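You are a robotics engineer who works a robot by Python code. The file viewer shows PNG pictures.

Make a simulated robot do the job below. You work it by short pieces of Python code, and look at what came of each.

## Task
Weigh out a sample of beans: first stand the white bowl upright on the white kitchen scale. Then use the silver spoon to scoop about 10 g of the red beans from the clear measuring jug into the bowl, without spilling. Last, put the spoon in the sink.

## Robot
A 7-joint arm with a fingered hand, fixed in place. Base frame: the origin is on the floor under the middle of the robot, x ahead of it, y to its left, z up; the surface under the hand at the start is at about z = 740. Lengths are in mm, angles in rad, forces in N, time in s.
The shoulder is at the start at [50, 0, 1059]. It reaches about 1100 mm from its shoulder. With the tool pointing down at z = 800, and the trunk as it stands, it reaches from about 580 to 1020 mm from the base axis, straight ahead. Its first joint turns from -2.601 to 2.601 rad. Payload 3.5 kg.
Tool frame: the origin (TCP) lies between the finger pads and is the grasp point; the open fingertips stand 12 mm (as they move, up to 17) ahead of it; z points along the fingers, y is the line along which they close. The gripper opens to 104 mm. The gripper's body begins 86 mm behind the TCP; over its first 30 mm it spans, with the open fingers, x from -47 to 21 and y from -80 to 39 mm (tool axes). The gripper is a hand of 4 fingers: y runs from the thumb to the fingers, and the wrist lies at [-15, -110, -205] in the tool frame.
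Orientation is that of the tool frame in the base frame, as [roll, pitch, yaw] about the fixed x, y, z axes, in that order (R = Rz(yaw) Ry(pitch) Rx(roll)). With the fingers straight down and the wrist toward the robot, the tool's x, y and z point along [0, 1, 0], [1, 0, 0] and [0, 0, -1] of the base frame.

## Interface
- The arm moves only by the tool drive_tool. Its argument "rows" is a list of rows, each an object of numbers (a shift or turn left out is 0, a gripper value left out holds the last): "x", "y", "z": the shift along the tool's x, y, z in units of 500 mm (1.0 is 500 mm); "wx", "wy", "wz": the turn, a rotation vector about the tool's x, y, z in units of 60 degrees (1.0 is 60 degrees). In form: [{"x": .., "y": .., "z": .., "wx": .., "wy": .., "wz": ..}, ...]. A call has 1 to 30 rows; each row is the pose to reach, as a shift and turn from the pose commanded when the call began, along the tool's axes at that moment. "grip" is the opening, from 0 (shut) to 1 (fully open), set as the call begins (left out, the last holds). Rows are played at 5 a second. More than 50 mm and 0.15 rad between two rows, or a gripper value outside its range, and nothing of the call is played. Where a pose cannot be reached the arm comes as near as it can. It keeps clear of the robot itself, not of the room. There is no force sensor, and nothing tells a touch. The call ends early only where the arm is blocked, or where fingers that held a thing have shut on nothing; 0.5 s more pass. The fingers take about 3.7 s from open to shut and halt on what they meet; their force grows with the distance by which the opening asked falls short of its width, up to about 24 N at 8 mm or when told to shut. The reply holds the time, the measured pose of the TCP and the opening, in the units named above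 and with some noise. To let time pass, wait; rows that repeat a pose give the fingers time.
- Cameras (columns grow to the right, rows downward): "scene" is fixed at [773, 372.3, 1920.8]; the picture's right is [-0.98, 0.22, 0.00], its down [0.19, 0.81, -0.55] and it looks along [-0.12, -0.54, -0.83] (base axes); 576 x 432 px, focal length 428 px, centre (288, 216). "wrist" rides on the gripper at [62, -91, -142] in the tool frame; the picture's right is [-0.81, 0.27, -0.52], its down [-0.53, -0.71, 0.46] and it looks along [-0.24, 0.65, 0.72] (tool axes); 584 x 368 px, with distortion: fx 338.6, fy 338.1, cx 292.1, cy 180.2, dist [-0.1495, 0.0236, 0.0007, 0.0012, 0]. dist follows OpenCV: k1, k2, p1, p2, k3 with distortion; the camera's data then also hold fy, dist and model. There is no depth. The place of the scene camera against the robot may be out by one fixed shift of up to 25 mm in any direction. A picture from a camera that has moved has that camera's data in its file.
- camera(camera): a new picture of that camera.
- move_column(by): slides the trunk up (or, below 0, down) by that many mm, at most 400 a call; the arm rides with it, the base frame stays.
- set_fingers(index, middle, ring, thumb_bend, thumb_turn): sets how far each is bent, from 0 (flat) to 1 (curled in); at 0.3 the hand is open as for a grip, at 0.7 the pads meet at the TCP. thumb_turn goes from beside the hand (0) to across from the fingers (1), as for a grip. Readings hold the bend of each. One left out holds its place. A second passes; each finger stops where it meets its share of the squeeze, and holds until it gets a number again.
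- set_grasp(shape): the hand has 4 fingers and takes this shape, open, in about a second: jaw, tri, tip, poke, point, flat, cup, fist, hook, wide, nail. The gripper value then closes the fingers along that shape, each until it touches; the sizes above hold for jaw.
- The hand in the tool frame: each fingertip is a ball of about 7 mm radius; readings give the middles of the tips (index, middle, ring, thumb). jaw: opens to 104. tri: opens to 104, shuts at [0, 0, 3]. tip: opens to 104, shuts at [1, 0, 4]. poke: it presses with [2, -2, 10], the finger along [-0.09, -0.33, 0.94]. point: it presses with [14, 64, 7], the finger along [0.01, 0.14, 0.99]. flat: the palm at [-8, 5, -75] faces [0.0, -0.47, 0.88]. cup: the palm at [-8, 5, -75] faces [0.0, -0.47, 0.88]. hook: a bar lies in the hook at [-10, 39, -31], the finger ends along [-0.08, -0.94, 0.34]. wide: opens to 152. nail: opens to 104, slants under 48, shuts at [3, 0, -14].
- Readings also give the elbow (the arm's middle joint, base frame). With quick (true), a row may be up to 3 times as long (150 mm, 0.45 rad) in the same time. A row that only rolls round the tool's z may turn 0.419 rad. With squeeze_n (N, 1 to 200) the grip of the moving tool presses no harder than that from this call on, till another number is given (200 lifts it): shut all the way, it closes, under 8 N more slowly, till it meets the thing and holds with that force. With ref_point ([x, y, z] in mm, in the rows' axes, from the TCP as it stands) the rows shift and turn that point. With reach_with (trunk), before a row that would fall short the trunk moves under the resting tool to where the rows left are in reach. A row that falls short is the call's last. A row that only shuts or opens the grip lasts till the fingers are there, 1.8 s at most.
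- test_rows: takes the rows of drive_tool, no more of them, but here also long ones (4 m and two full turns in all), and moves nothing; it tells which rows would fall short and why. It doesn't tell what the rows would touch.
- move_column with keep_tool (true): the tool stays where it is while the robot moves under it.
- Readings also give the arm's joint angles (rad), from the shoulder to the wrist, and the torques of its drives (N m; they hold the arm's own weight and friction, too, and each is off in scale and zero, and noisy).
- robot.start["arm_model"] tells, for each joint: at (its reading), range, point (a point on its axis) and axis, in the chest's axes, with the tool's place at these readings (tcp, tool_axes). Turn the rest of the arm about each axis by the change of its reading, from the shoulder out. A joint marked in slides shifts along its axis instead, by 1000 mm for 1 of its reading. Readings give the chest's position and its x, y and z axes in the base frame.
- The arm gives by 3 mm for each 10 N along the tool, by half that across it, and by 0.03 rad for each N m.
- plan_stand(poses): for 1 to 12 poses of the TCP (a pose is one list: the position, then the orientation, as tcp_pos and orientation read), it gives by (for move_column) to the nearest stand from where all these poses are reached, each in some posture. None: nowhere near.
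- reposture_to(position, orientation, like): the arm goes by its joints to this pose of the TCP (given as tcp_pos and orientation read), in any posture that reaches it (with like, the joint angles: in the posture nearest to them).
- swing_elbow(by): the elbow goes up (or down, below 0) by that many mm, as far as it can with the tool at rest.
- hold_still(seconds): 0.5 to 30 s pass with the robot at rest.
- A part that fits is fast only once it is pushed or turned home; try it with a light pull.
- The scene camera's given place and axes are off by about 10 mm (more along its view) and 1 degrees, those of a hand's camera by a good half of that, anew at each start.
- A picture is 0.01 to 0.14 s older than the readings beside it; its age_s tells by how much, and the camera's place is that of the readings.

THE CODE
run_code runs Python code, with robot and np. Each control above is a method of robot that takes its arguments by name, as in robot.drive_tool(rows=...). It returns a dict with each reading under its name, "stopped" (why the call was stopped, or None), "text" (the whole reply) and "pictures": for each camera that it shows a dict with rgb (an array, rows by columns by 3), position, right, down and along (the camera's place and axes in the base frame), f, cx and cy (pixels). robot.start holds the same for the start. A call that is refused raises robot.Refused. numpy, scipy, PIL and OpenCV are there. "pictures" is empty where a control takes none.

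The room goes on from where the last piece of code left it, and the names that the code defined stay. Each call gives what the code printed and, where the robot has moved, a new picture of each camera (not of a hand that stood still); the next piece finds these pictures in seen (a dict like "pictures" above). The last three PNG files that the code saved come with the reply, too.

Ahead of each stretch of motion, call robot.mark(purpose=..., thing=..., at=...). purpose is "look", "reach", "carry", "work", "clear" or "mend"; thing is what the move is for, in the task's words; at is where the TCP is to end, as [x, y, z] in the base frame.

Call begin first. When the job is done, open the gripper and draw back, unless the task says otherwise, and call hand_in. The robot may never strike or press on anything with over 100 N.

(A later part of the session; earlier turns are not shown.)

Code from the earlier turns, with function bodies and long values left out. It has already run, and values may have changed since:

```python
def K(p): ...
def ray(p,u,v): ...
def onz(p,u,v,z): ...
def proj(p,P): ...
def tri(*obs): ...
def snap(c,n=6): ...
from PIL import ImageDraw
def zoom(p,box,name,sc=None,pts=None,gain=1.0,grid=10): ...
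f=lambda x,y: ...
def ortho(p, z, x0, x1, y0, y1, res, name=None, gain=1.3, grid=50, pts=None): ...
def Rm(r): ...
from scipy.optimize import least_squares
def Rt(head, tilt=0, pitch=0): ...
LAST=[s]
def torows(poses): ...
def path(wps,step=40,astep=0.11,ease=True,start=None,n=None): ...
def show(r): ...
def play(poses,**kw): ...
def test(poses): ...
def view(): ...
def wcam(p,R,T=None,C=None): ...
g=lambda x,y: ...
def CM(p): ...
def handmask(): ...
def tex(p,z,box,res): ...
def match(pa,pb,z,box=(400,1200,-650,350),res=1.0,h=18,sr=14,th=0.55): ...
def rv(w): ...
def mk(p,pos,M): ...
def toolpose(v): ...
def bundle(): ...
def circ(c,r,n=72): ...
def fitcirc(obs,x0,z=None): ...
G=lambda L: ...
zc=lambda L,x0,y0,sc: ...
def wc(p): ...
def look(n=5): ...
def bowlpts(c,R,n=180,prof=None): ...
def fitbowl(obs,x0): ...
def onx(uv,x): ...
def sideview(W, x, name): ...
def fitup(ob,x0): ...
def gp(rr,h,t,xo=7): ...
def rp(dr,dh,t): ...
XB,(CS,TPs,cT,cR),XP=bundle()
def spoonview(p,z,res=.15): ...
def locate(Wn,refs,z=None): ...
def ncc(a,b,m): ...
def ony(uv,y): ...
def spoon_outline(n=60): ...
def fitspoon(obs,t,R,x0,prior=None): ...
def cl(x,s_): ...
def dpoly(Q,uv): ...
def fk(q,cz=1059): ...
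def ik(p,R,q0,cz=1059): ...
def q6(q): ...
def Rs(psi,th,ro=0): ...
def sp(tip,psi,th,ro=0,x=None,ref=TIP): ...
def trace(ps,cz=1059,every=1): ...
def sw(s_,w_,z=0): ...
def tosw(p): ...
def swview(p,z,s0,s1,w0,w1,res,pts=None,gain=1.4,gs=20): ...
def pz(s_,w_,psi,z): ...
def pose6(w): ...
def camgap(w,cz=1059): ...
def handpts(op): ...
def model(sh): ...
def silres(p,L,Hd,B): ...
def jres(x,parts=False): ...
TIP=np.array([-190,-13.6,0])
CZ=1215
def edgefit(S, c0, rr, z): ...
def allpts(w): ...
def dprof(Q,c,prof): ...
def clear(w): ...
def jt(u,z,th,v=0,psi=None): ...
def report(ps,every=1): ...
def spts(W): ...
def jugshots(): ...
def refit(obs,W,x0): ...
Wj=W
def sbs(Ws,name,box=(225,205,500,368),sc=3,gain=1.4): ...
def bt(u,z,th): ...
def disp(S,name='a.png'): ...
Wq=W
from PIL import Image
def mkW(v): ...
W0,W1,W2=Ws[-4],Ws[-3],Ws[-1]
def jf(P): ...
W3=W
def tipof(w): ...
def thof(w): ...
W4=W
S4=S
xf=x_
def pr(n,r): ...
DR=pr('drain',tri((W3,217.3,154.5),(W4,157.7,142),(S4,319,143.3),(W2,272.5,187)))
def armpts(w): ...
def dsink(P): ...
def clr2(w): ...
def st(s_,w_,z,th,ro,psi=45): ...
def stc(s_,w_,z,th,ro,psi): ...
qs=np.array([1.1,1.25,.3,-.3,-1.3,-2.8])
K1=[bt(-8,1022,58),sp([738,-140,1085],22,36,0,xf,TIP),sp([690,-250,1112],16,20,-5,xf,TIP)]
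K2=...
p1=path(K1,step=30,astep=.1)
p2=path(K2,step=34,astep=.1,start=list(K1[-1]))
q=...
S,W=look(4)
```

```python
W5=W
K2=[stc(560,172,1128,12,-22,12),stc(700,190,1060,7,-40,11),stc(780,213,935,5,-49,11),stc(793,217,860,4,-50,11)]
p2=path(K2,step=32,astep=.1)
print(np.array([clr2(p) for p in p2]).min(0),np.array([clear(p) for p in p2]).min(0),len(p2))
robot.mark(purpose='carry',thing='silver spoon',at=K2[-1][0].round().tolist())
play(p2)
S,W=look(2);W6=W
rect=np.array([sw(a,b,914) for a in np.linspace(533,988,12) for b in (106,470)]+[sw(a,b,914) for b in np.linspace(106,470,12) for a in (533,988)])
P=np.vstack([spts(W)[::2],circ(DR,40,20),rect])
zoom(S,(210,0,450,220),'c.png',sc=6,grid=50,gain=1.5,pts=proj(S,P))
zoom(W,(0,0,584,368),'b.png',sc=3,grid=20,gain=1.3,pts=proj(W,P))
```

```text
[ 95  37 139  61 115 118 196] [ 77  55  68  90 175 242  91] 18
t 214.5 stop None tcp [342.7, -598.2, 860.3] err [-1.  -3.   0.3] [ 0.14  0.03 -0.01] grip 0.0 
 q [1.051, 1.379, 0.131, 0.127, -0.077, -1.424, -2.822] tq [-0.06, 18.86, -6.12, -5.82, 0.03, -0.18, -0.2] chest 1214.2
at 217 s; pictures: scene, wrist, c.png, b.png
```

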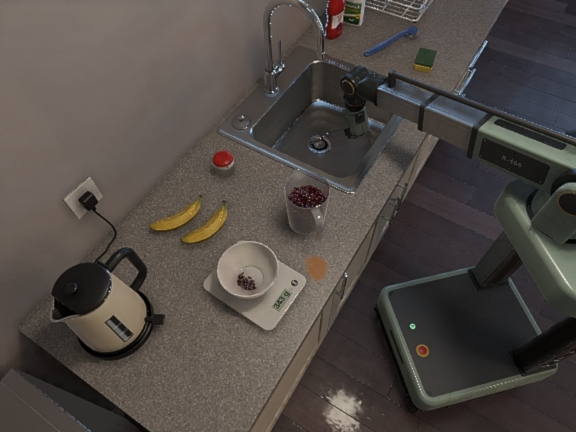

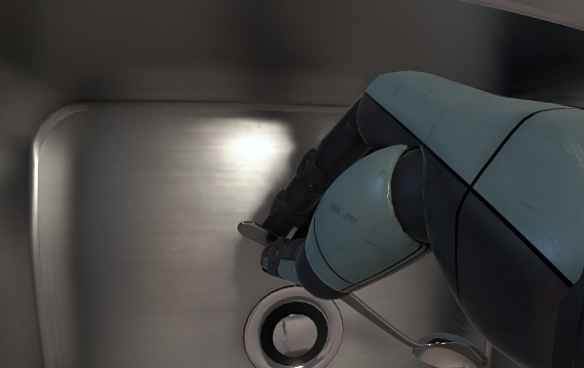

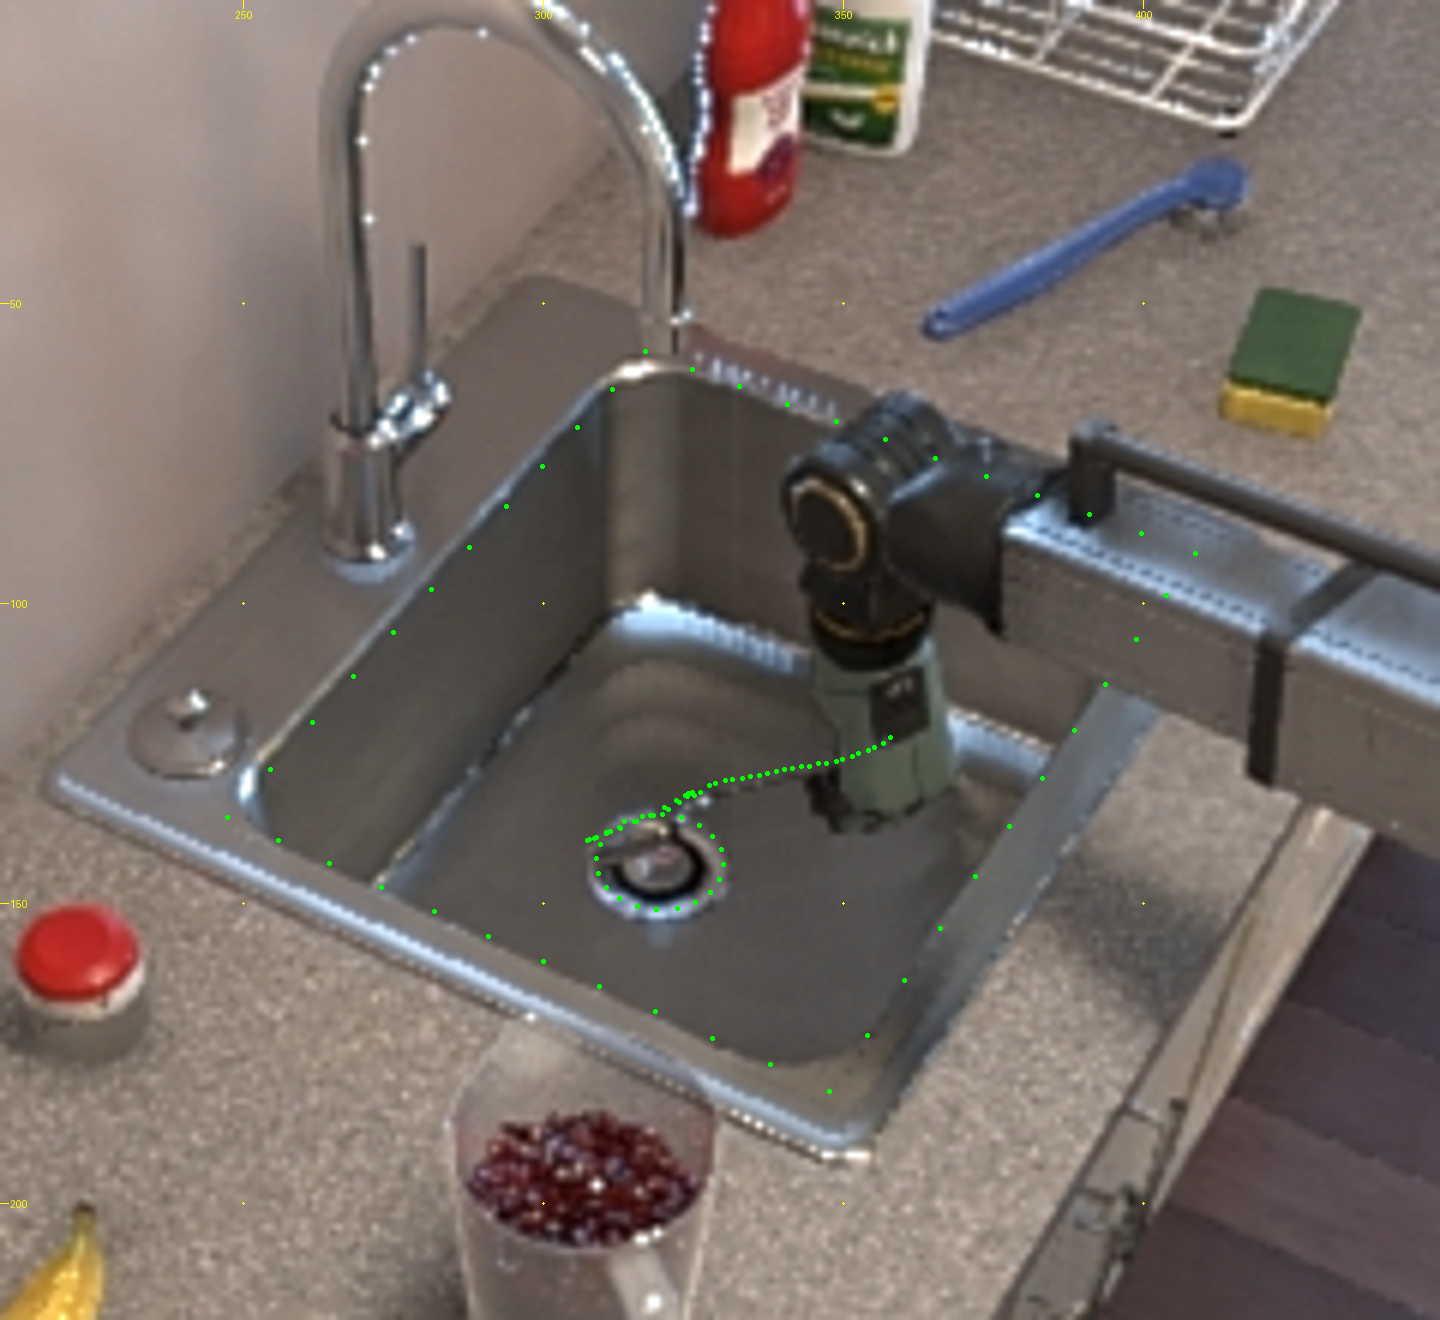

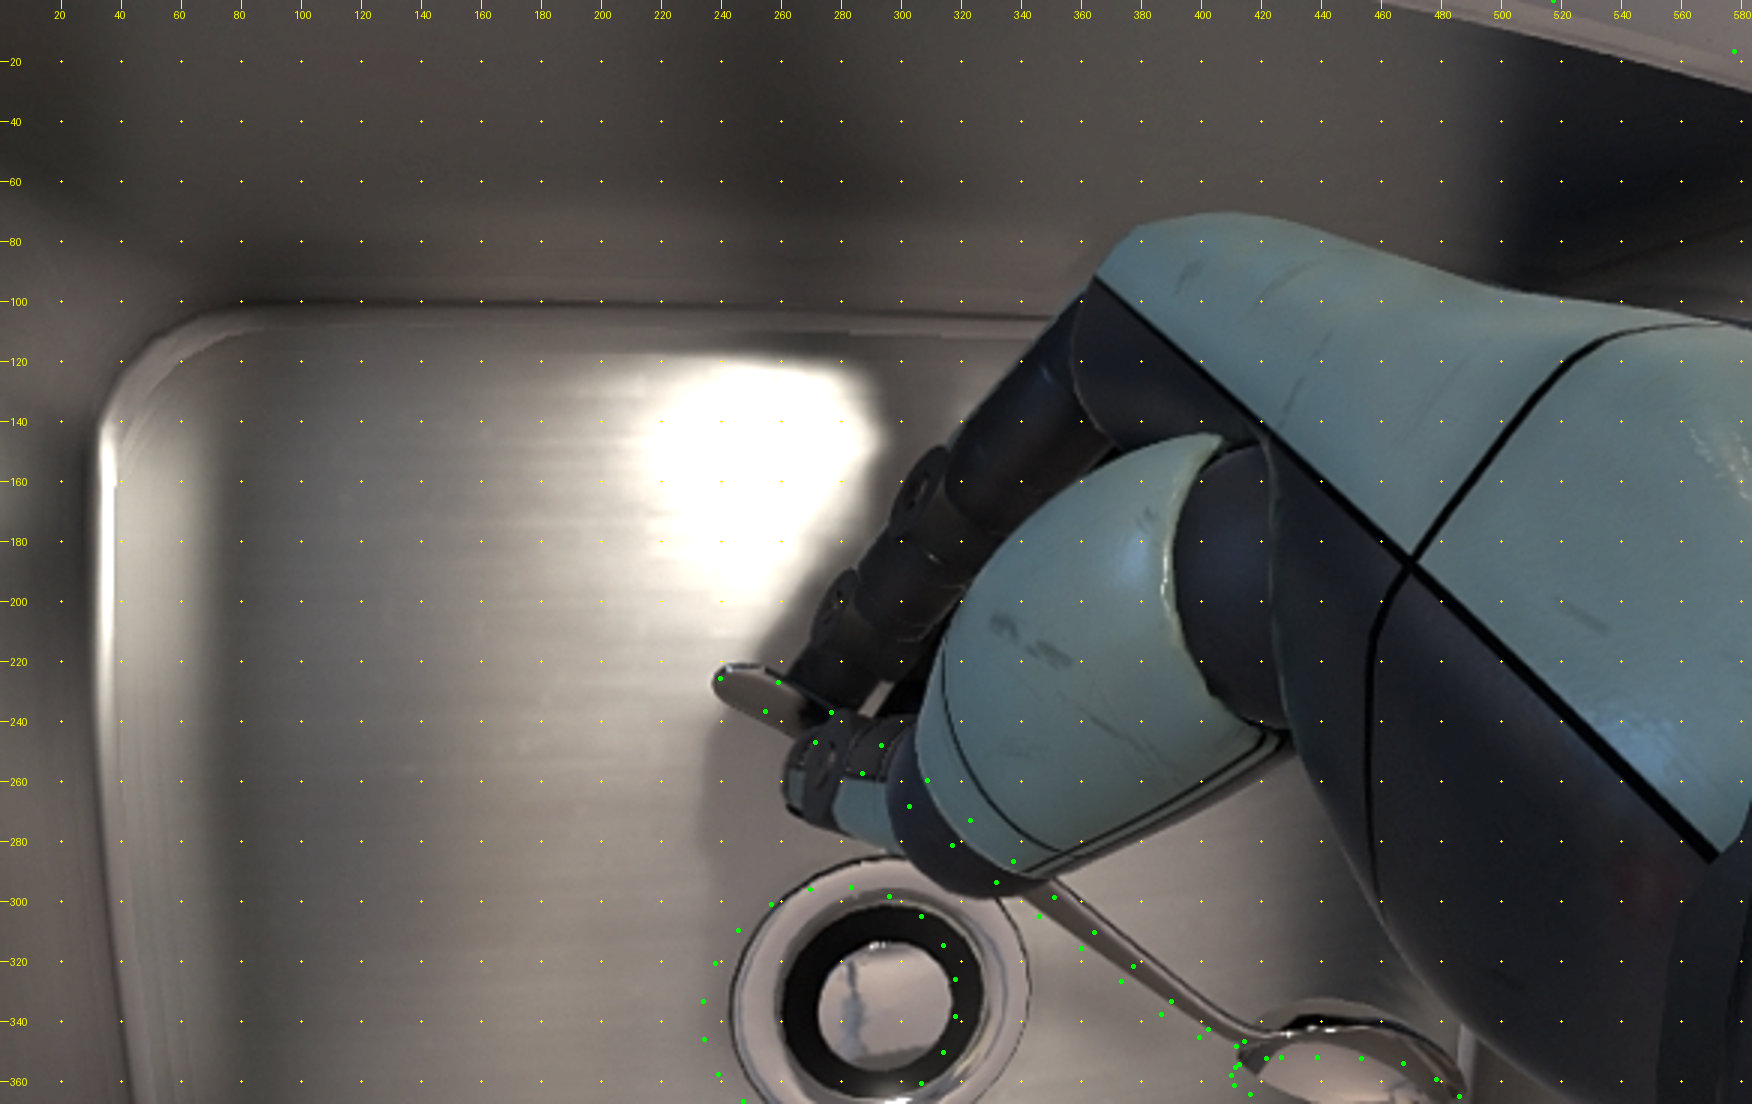

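```python
ring6=[(242.7,335),(249,311),(265,294),(280,286.7),(296,284.3),(333,300),(340,312),(343.3,328),(340,348),(329,366),(251,365)]
for z in (720,730,740,750):
    Q=np.array([onz(W6,u,v,z) for u,v in ring6])[:,:2]
    so=least_squares(lambda x:np.linalg.norm(Q-x[:2],axis=1)-x[2],[*Q.mean(0),40]);print(z,so.x.round(1),tosw(np.array([[*so.x[:2],0]])).round(1),proj(W6,np.array([[*so.x[:2],z]])).round(1))
c6=proj(W6,np.array([[*so.x[:2],z]]))[0]
O={'3':(W3,217.3,154.5),'4':(W4,157.7,142.5),'S':(S4,319,143.3),'2':(W2,272.5,187),'5':(W5,235.7,134.5)}
for k,o in O.items(): pr(k,tri((W6,*c6),o))
DR2=pr('all',tri((W6,*c6),(W6,*c6),(W6,*c6),(W6,*c6),*O.values()))
for z in (730,740,750): print(z,[tosw(onz(W6,u,v,z+8)[None]).round().tolist()[0] for u,v in [(100,102),(300,106),(34,170),(35,240),(44,340),(488,345)]])
print([tosw(onz(W6,u,v,914)[None]).round().tolist()[0] for u,v in [(462,1),(583,30)]])
zoom(W5,(190,95,280,175),'a.png',sc=10,grid=10,gain=1.3,pts=proj(W5,circ(DR2,45,24)))
ims=[]
for p in (CS[0],CS[1],Wj,Wq):
    uv=proj(p,np.array([DR,DR2]));print(uv.round(1),p['position'] if 'position' in p else None)
    im=Image.fromarray(np.clip(p['rgb']*1.3,0,255).astype('u1')).resize((876,552));d=ImageDraw.Draw(im)
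    for (u,v),c in zip(uv,('red','lime')): d.ellipse([u*1.5-1,v*1.5-1,u*1.5+2,v*1.5+2],fill=c)
    ims.append(np.array(im))
Image.fromarray(np.vstack([np.hstack(ims[:2]),np.hstack(ims[2:])])).save('b.png')
```

```text
720 [ 450.3 -657.    50.1] [[761.4 336. ]] [[294.2 334.8]]
730 [ 445.3 -654.9   48.5] [[763.4 331.1]] [[294.2 334.8]]
740 [ 440.4 -652.9   46.8] [[765.5 326.2]] [[294.2 334.8]]
750 [ 435.4 -650.9   45.2] [[767.5 321.3]] [[294.2 334.8]]
3 [ 439.1 -652.3  739.4] [[765.9 324.8]] [1.5, 1.5]
4 [ 437.8 -651.9  739.5] [[766.5 323.6]] [2.6, 2.6]
S [ 441.4 -653.7  739.3] [[765.3 327.4]] [0.8, 0.8]
2 [ 435.4 -650.4  745.1] [[767.2 320.9]] [2.5, 2.5]
5 [ 438.4 -651.8  742.1] [[766. 324.]] [1.0, 1.0]
all [ 438.4 -652.2  740.7] [[766.4 324.2]] [1.6, 1.6, 1.6, 1.6, 1.9, 3.8, 3.9, 5.1, 0.8]
730 [[927.0, 122.0], [759.0, 123.0], [982.0, 178.0], [983.0, 236.0], [983.0, 322.0], [548.0, 370.0]]
740 [[923.0, 124.0], [761.0, 125.0], [977.0, 178.0], [977.0, 234.0], [977.0, 318.0], [558.0, 364.0]]
750 [[920.0, 127.0], [763.0, 127.0], [971.0, 178.0], [972.0, 232.0], [972.0, 313.0], [567.0, 358.0]]
[[730.0, 113.0], [654.0, 113.0]]
[[215.1 361.2]
 [211.3 356.5]] [ 329.346 -449.599 1394.124]
[[292.7 391.6]
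 [290.3 390. ]] [ 429.716 -261.636 1378.76 ]
[[347.6 224.1]
 [347.8 224.4]] [ 500.85  -123.718 1294.555]
[[331.8 189. ]
 [331.8 188.7]] [ 552.776  -87.071 1309.21 ]
at 217 s; pictures: a.png, b.png
```

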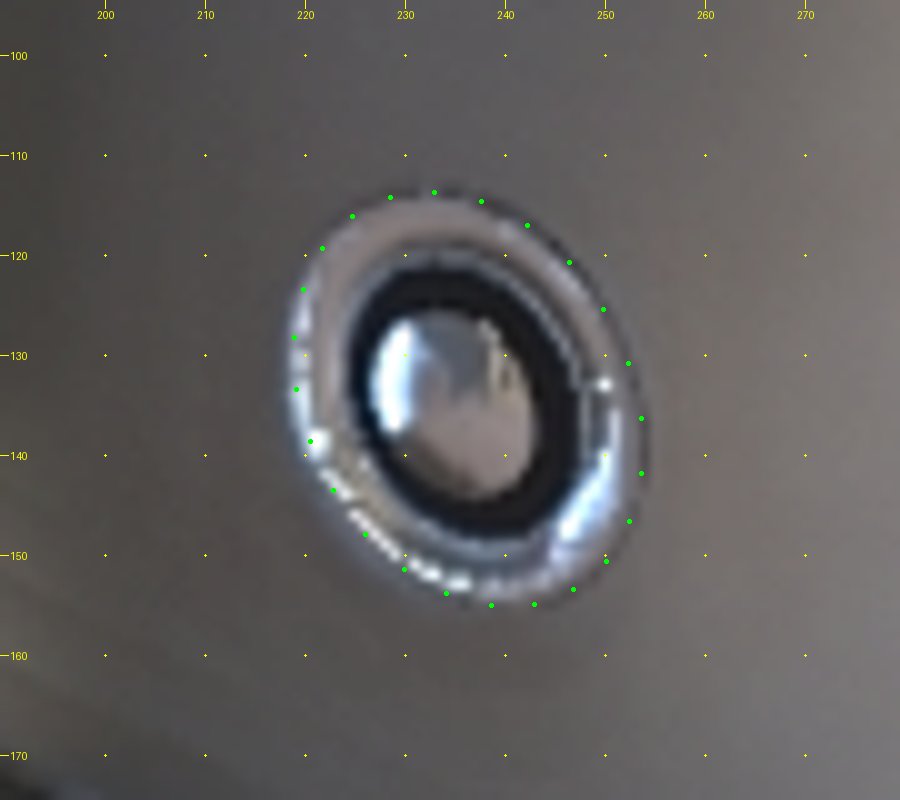

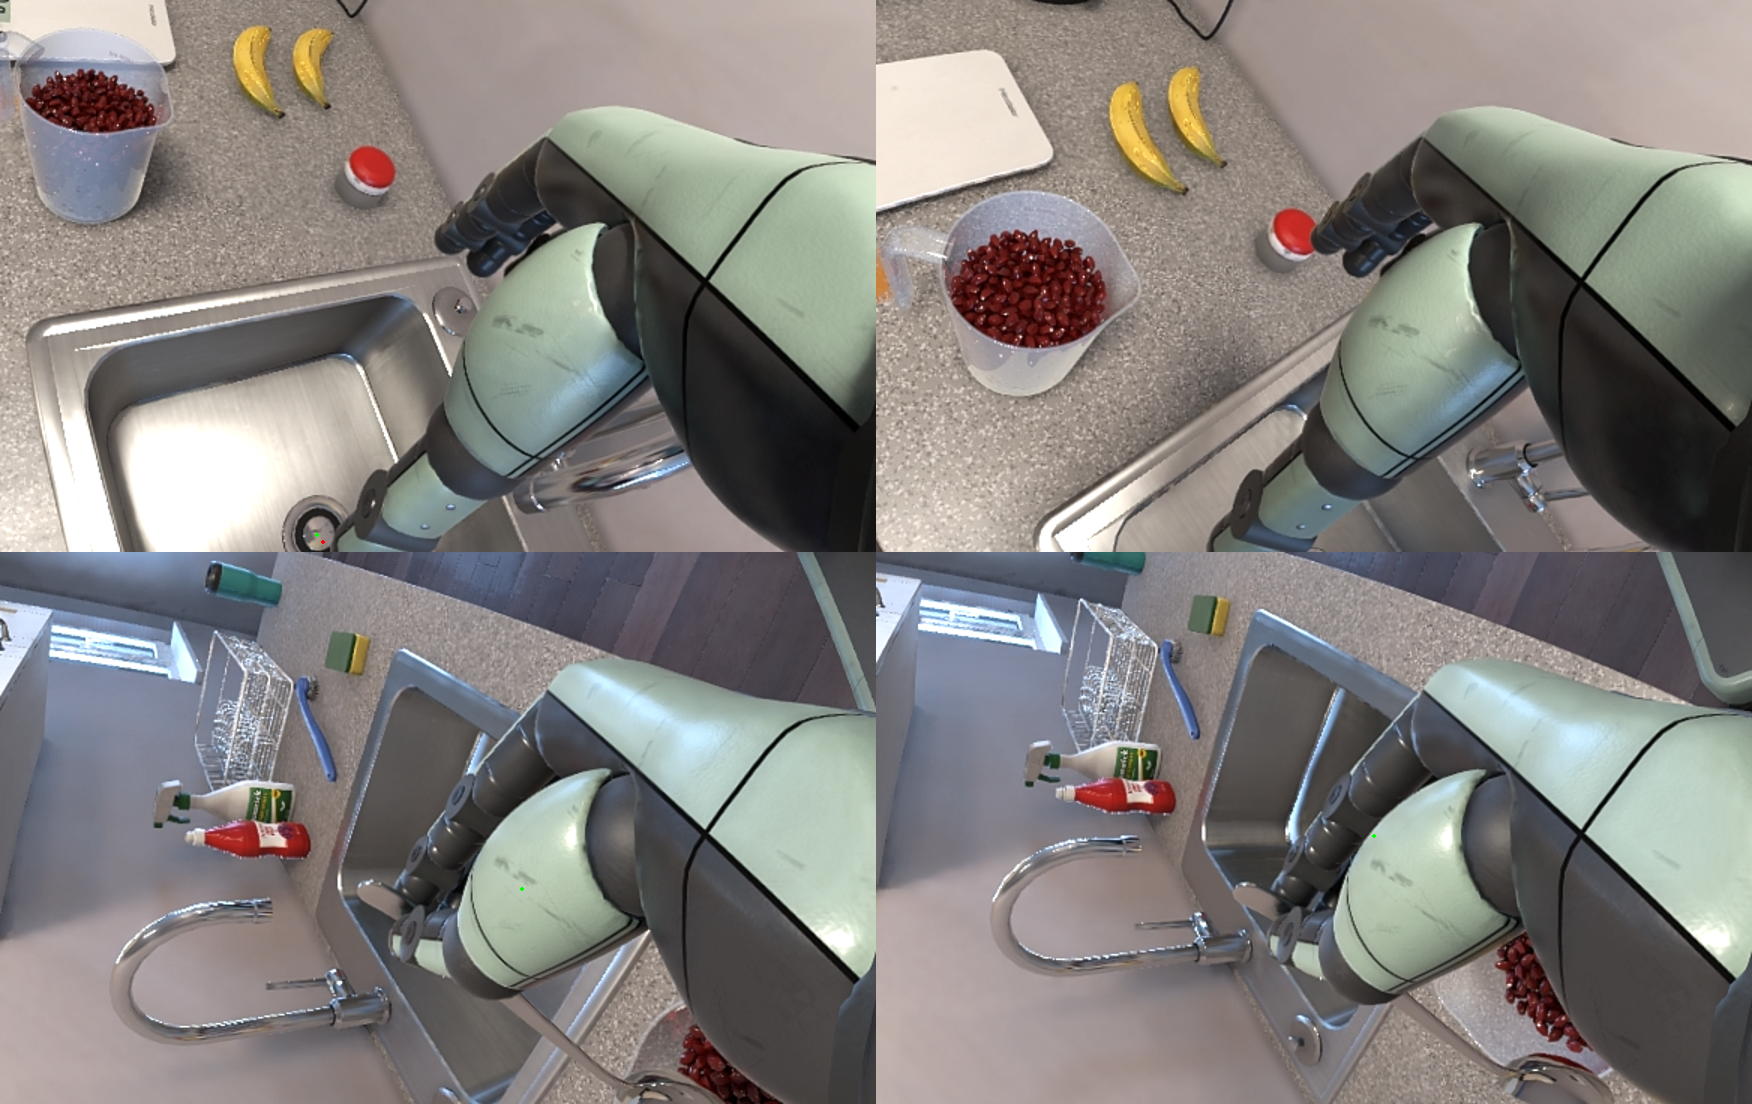

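```python
ZF=741.
K3=[stc(795,219,805,5,-53,11),stc(795,219,768,6.5,-57,11)]
p3=path(K3,step=18,astep=.06)
print(np.array([clr2(p) for p in p3]).min(0),len(p3),ik(*p3[-1],q6(LAST[0]['joint angles']),CZ).round(2))
robot.mark(purpose='carry',thing='silver spoon',at=K3[-1][0].round().tolist())
play(p3)
S,W=look(2);W7=W
P=np.vstack([spts(W)[::2],circ(DR2,46.5,24)])
zoom(S,(270,60,420,200),'c.png',sc=9,grid=50,gain=1.6,pts=proj(S,P))
zoom(W,(0,0,584,368),'b.png',sc=3,grid=50,gain=1.5,pts=proj(W,P))
```

```text
[ 97  38  63  62   2  13 243] 8 [ 1.05  1.26  0.31 -0.07 -1.44 -2.81]
t 219.5 stop None tcp [344.2, -599.9, 769.9] err [ 0.5 -1.9  1.9] [-0.1  -0.13 -0.19] grip 0.0 
 q [1.049, 1.264, 0.157, 0.155, -0.077, -1.443, -2.813] tq [0.6, 19.1, -10.38, -9.04, 0.09, -0.38, -0.26] chest 1214.2
at 222 s; pictures: scene, wrist, c.png, b.png
```

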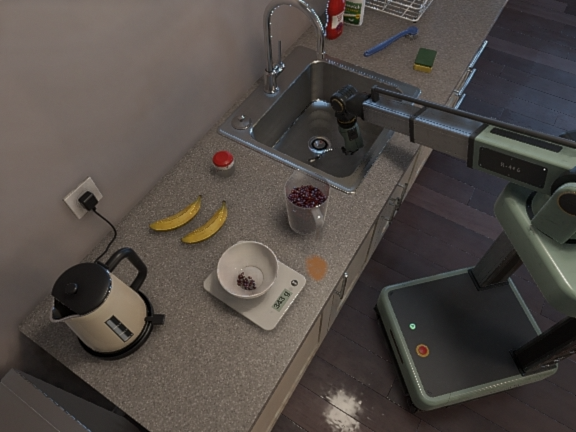

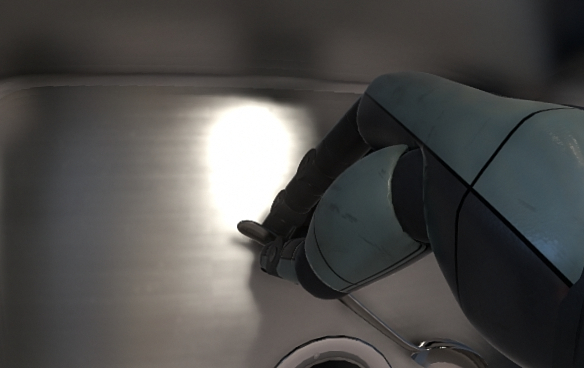

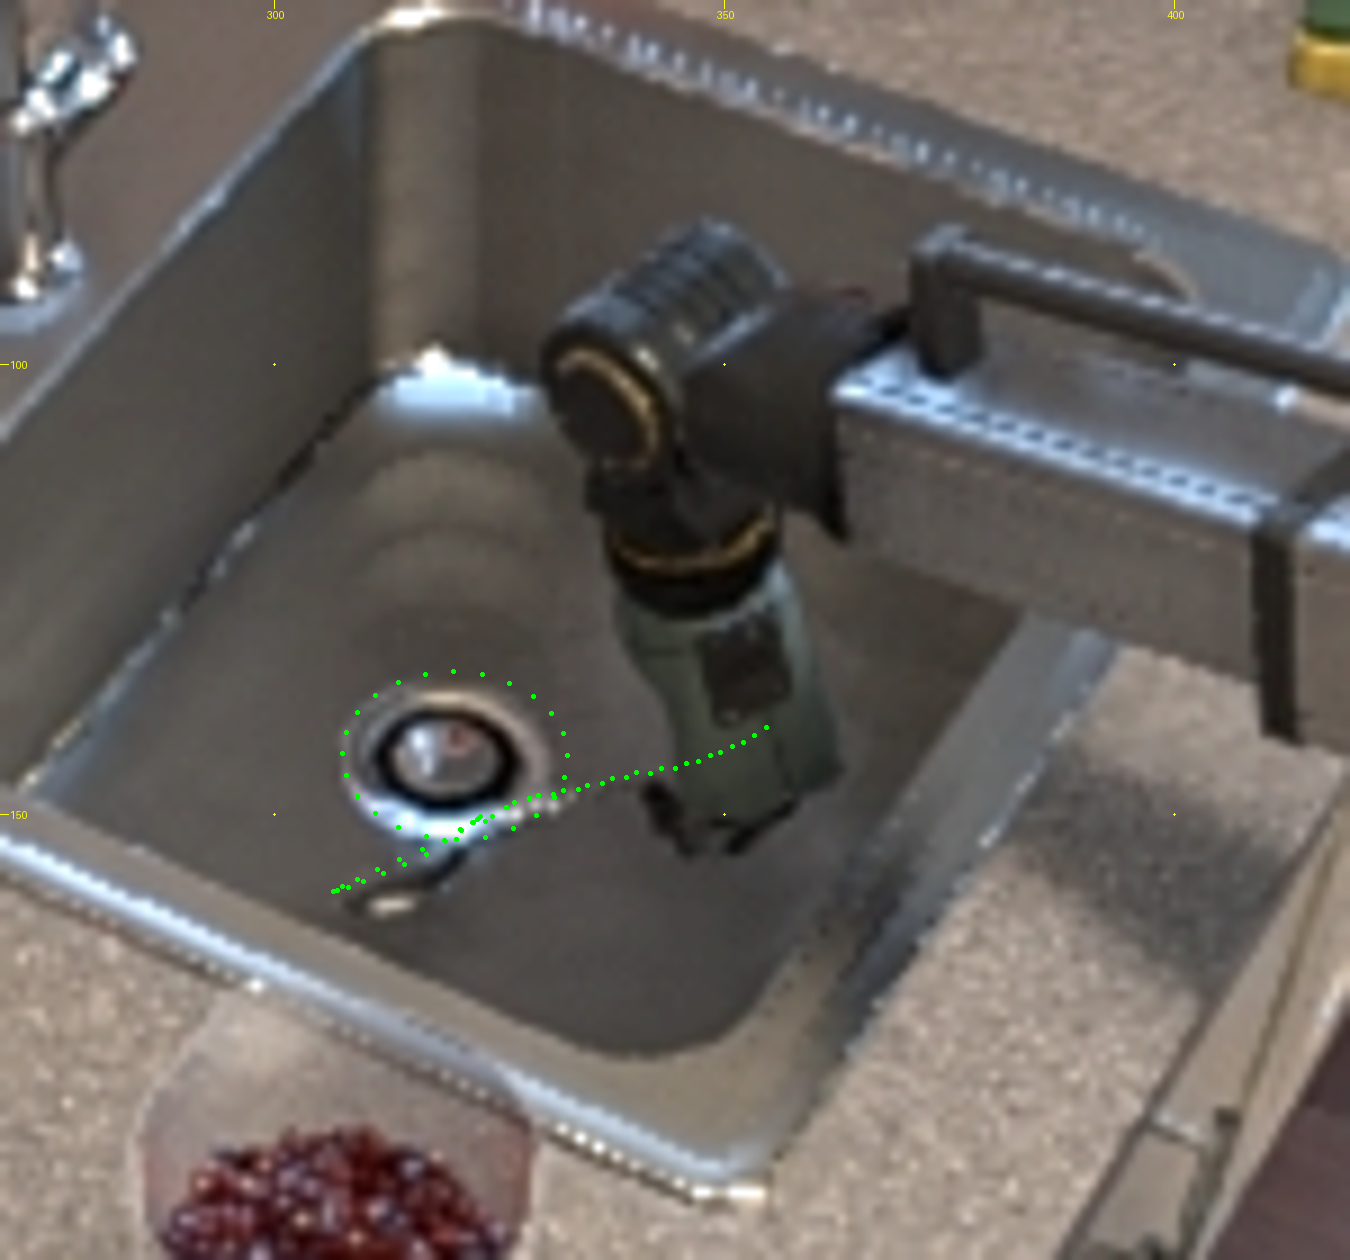

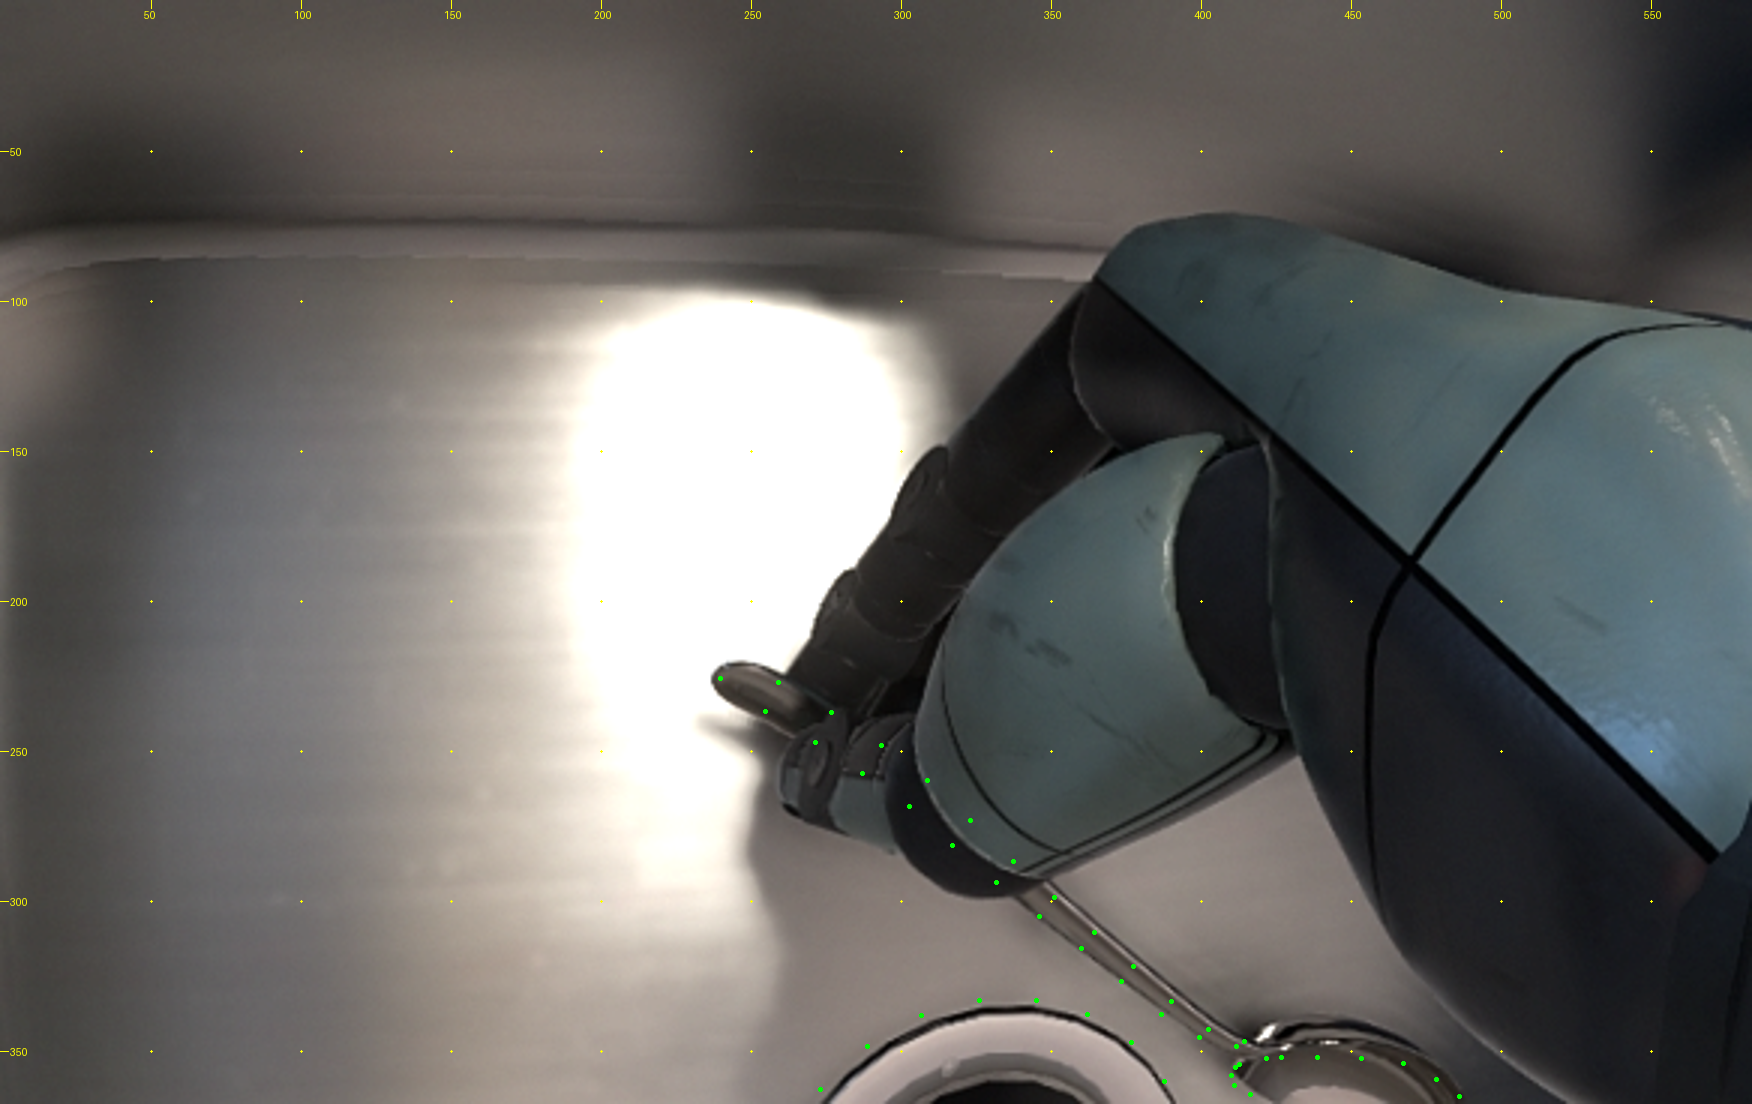

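```python
w=stc(795,219,764,5.5,-57,11)
robot.mark(purpose='clear',thing='silver spoon',at=w[0].round().tolist())
play(path([w],n=3,ease=False)+[w]*5,grip=0.22)
print(LAST[0]['fingertips'])
S,W=look(2)
zoom(S,(270,60,420,200),'c.png',sc=9,grid=50,gain=1.6)
zoom(W,(0,0,584,368),'b.png',sc=3,grid=50,gain=1.6)
```

```text
t 224.2 stop None tcp [345.4, -599.6, 766.3] err [ 1.7 -1.6  2.3] [ 0.15  0.12 -0.27] grip 21.7 
 q [1.052, 1.258, 0.157, 0.154, -0.065, -1.428, -2.819] tq [0.35, 19.14, -10.53, -9.05, 0.03, -0.35, -0.23] chest 1214.2
[[6.0, 19.1, 3.8], [-10.3, 18.3, 3.6], [-27.0, 18.6, -0.3], [-0.2, -19.9, 2.4]]
at 226 s; pictures: scene, wrist, c.png, b.png
```

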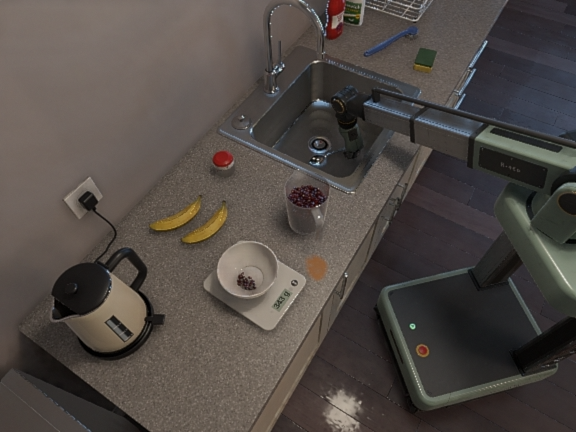

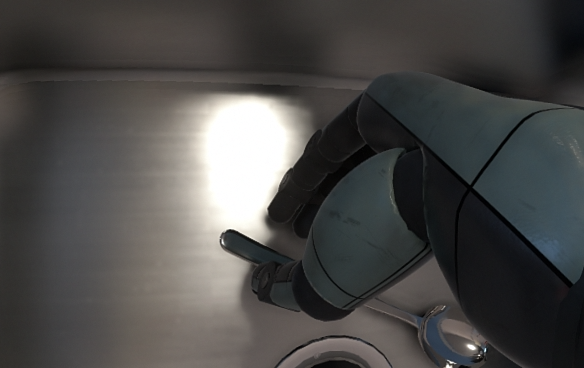

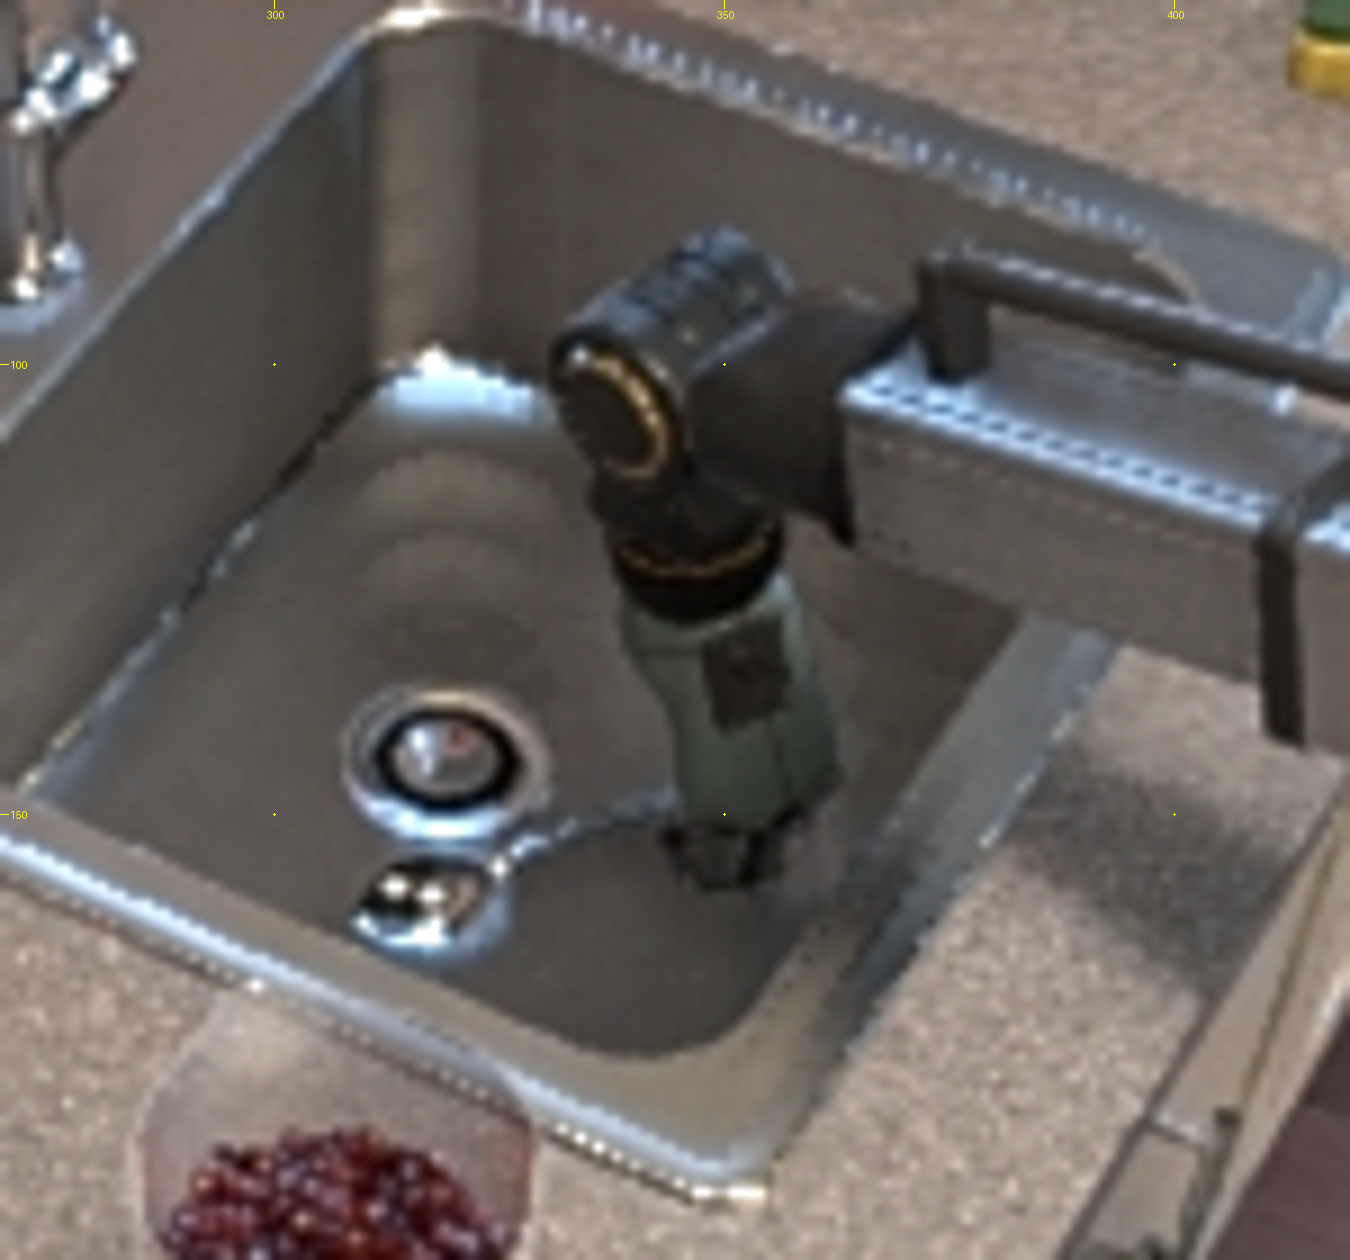

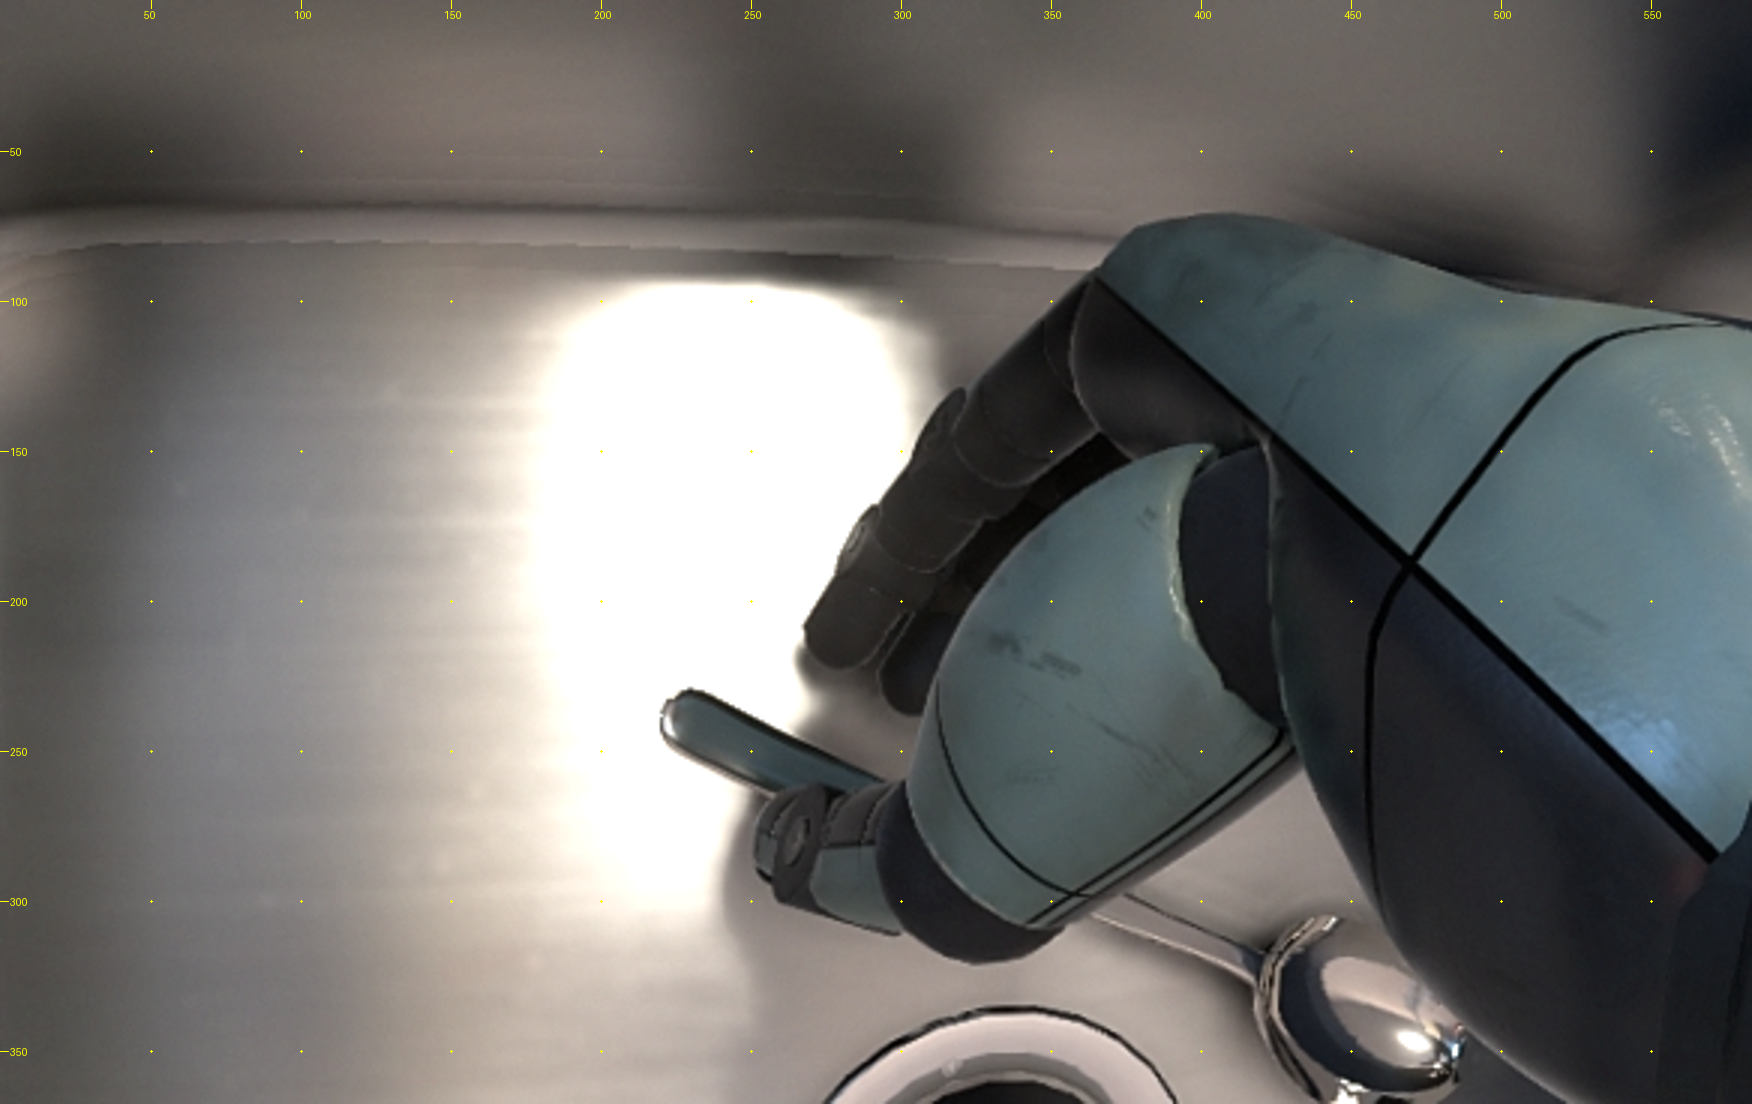

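```python
E1=[stc(795,219,800,5.5,-55,11),stc(792,217,860,5,-49,11)]
E2=[stc(785,208,950,5,-46,11),stc(765,160,1040,5,-46,11)]
e1=path(E1,step=30,astep=.1);e2=path(E2,step=34,astep=.1,start=list(E1[-1]))
H0=handpts(24);m1=np.array([clr2(p) for p in e1]).min(0)
H0=handpts(104);m2=np.array([clr2(p) for p in e2]).min(0)
print(m1,m2,ik(*e2[-1],q6(LAST[0]['joint angles']),CZ).round(2))
assert min(m1[1:4].min(),m2[1:4].min())>25
robot.mark(purpose='clear',thing='silver spoon',at=E2[-1][0].round().tolist())
play(e1);play(e2,grip=1.0)
S,W=look(5);disp(S)
a=np.hstack([np.clip(p['rgb'][90:400,130:450]*1.35,0,255).astype('u1') for p in (CS['s'],S)])
Image.fromarray(a).resize((a.shape[1]*3,a.shape[0]*3),Image.BICUBIC).save('b.png')
zoom(S,(180,150,380,340),'c.png',sc=7,grid=1000,gain=1.4)
```

```text
[ 97  37  67  61   8  11 244] [ 93  37 147  64 112  84 246] [ 1.01  1.66  0.17 -0.11 -1.65 -2.81]
t 228.6 stop None tcp [343.5, -597.9, 861.7] err [-0.9 -3.4  1.7] [-0.21 -0.06  0.04] grip 21.7 
 q [1.042, 1.379, 0.129, 0.127, -0.096, -1.421, -2.81] tq [0.59, 18.57, -6.68, -6.11, 0.03, -0.05, -0.24] chest 1214.2
t 230.9 stop None tcp [322.4, -536.4, 1043.0] err [-0.8 -1.3  3. ] [0.09 0.1  0.15] grip 96.7 
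 q [1.012, 1.663, 0.087, 0.084, -0.113, -1.651, -2.805] tq [0.29, 16.52, 4.47, 1.57, -0.1, -0.19, -0.22] chest 1214.2
at 236 s; pictures: scene, wrist, a.png, b.png, c.png
```

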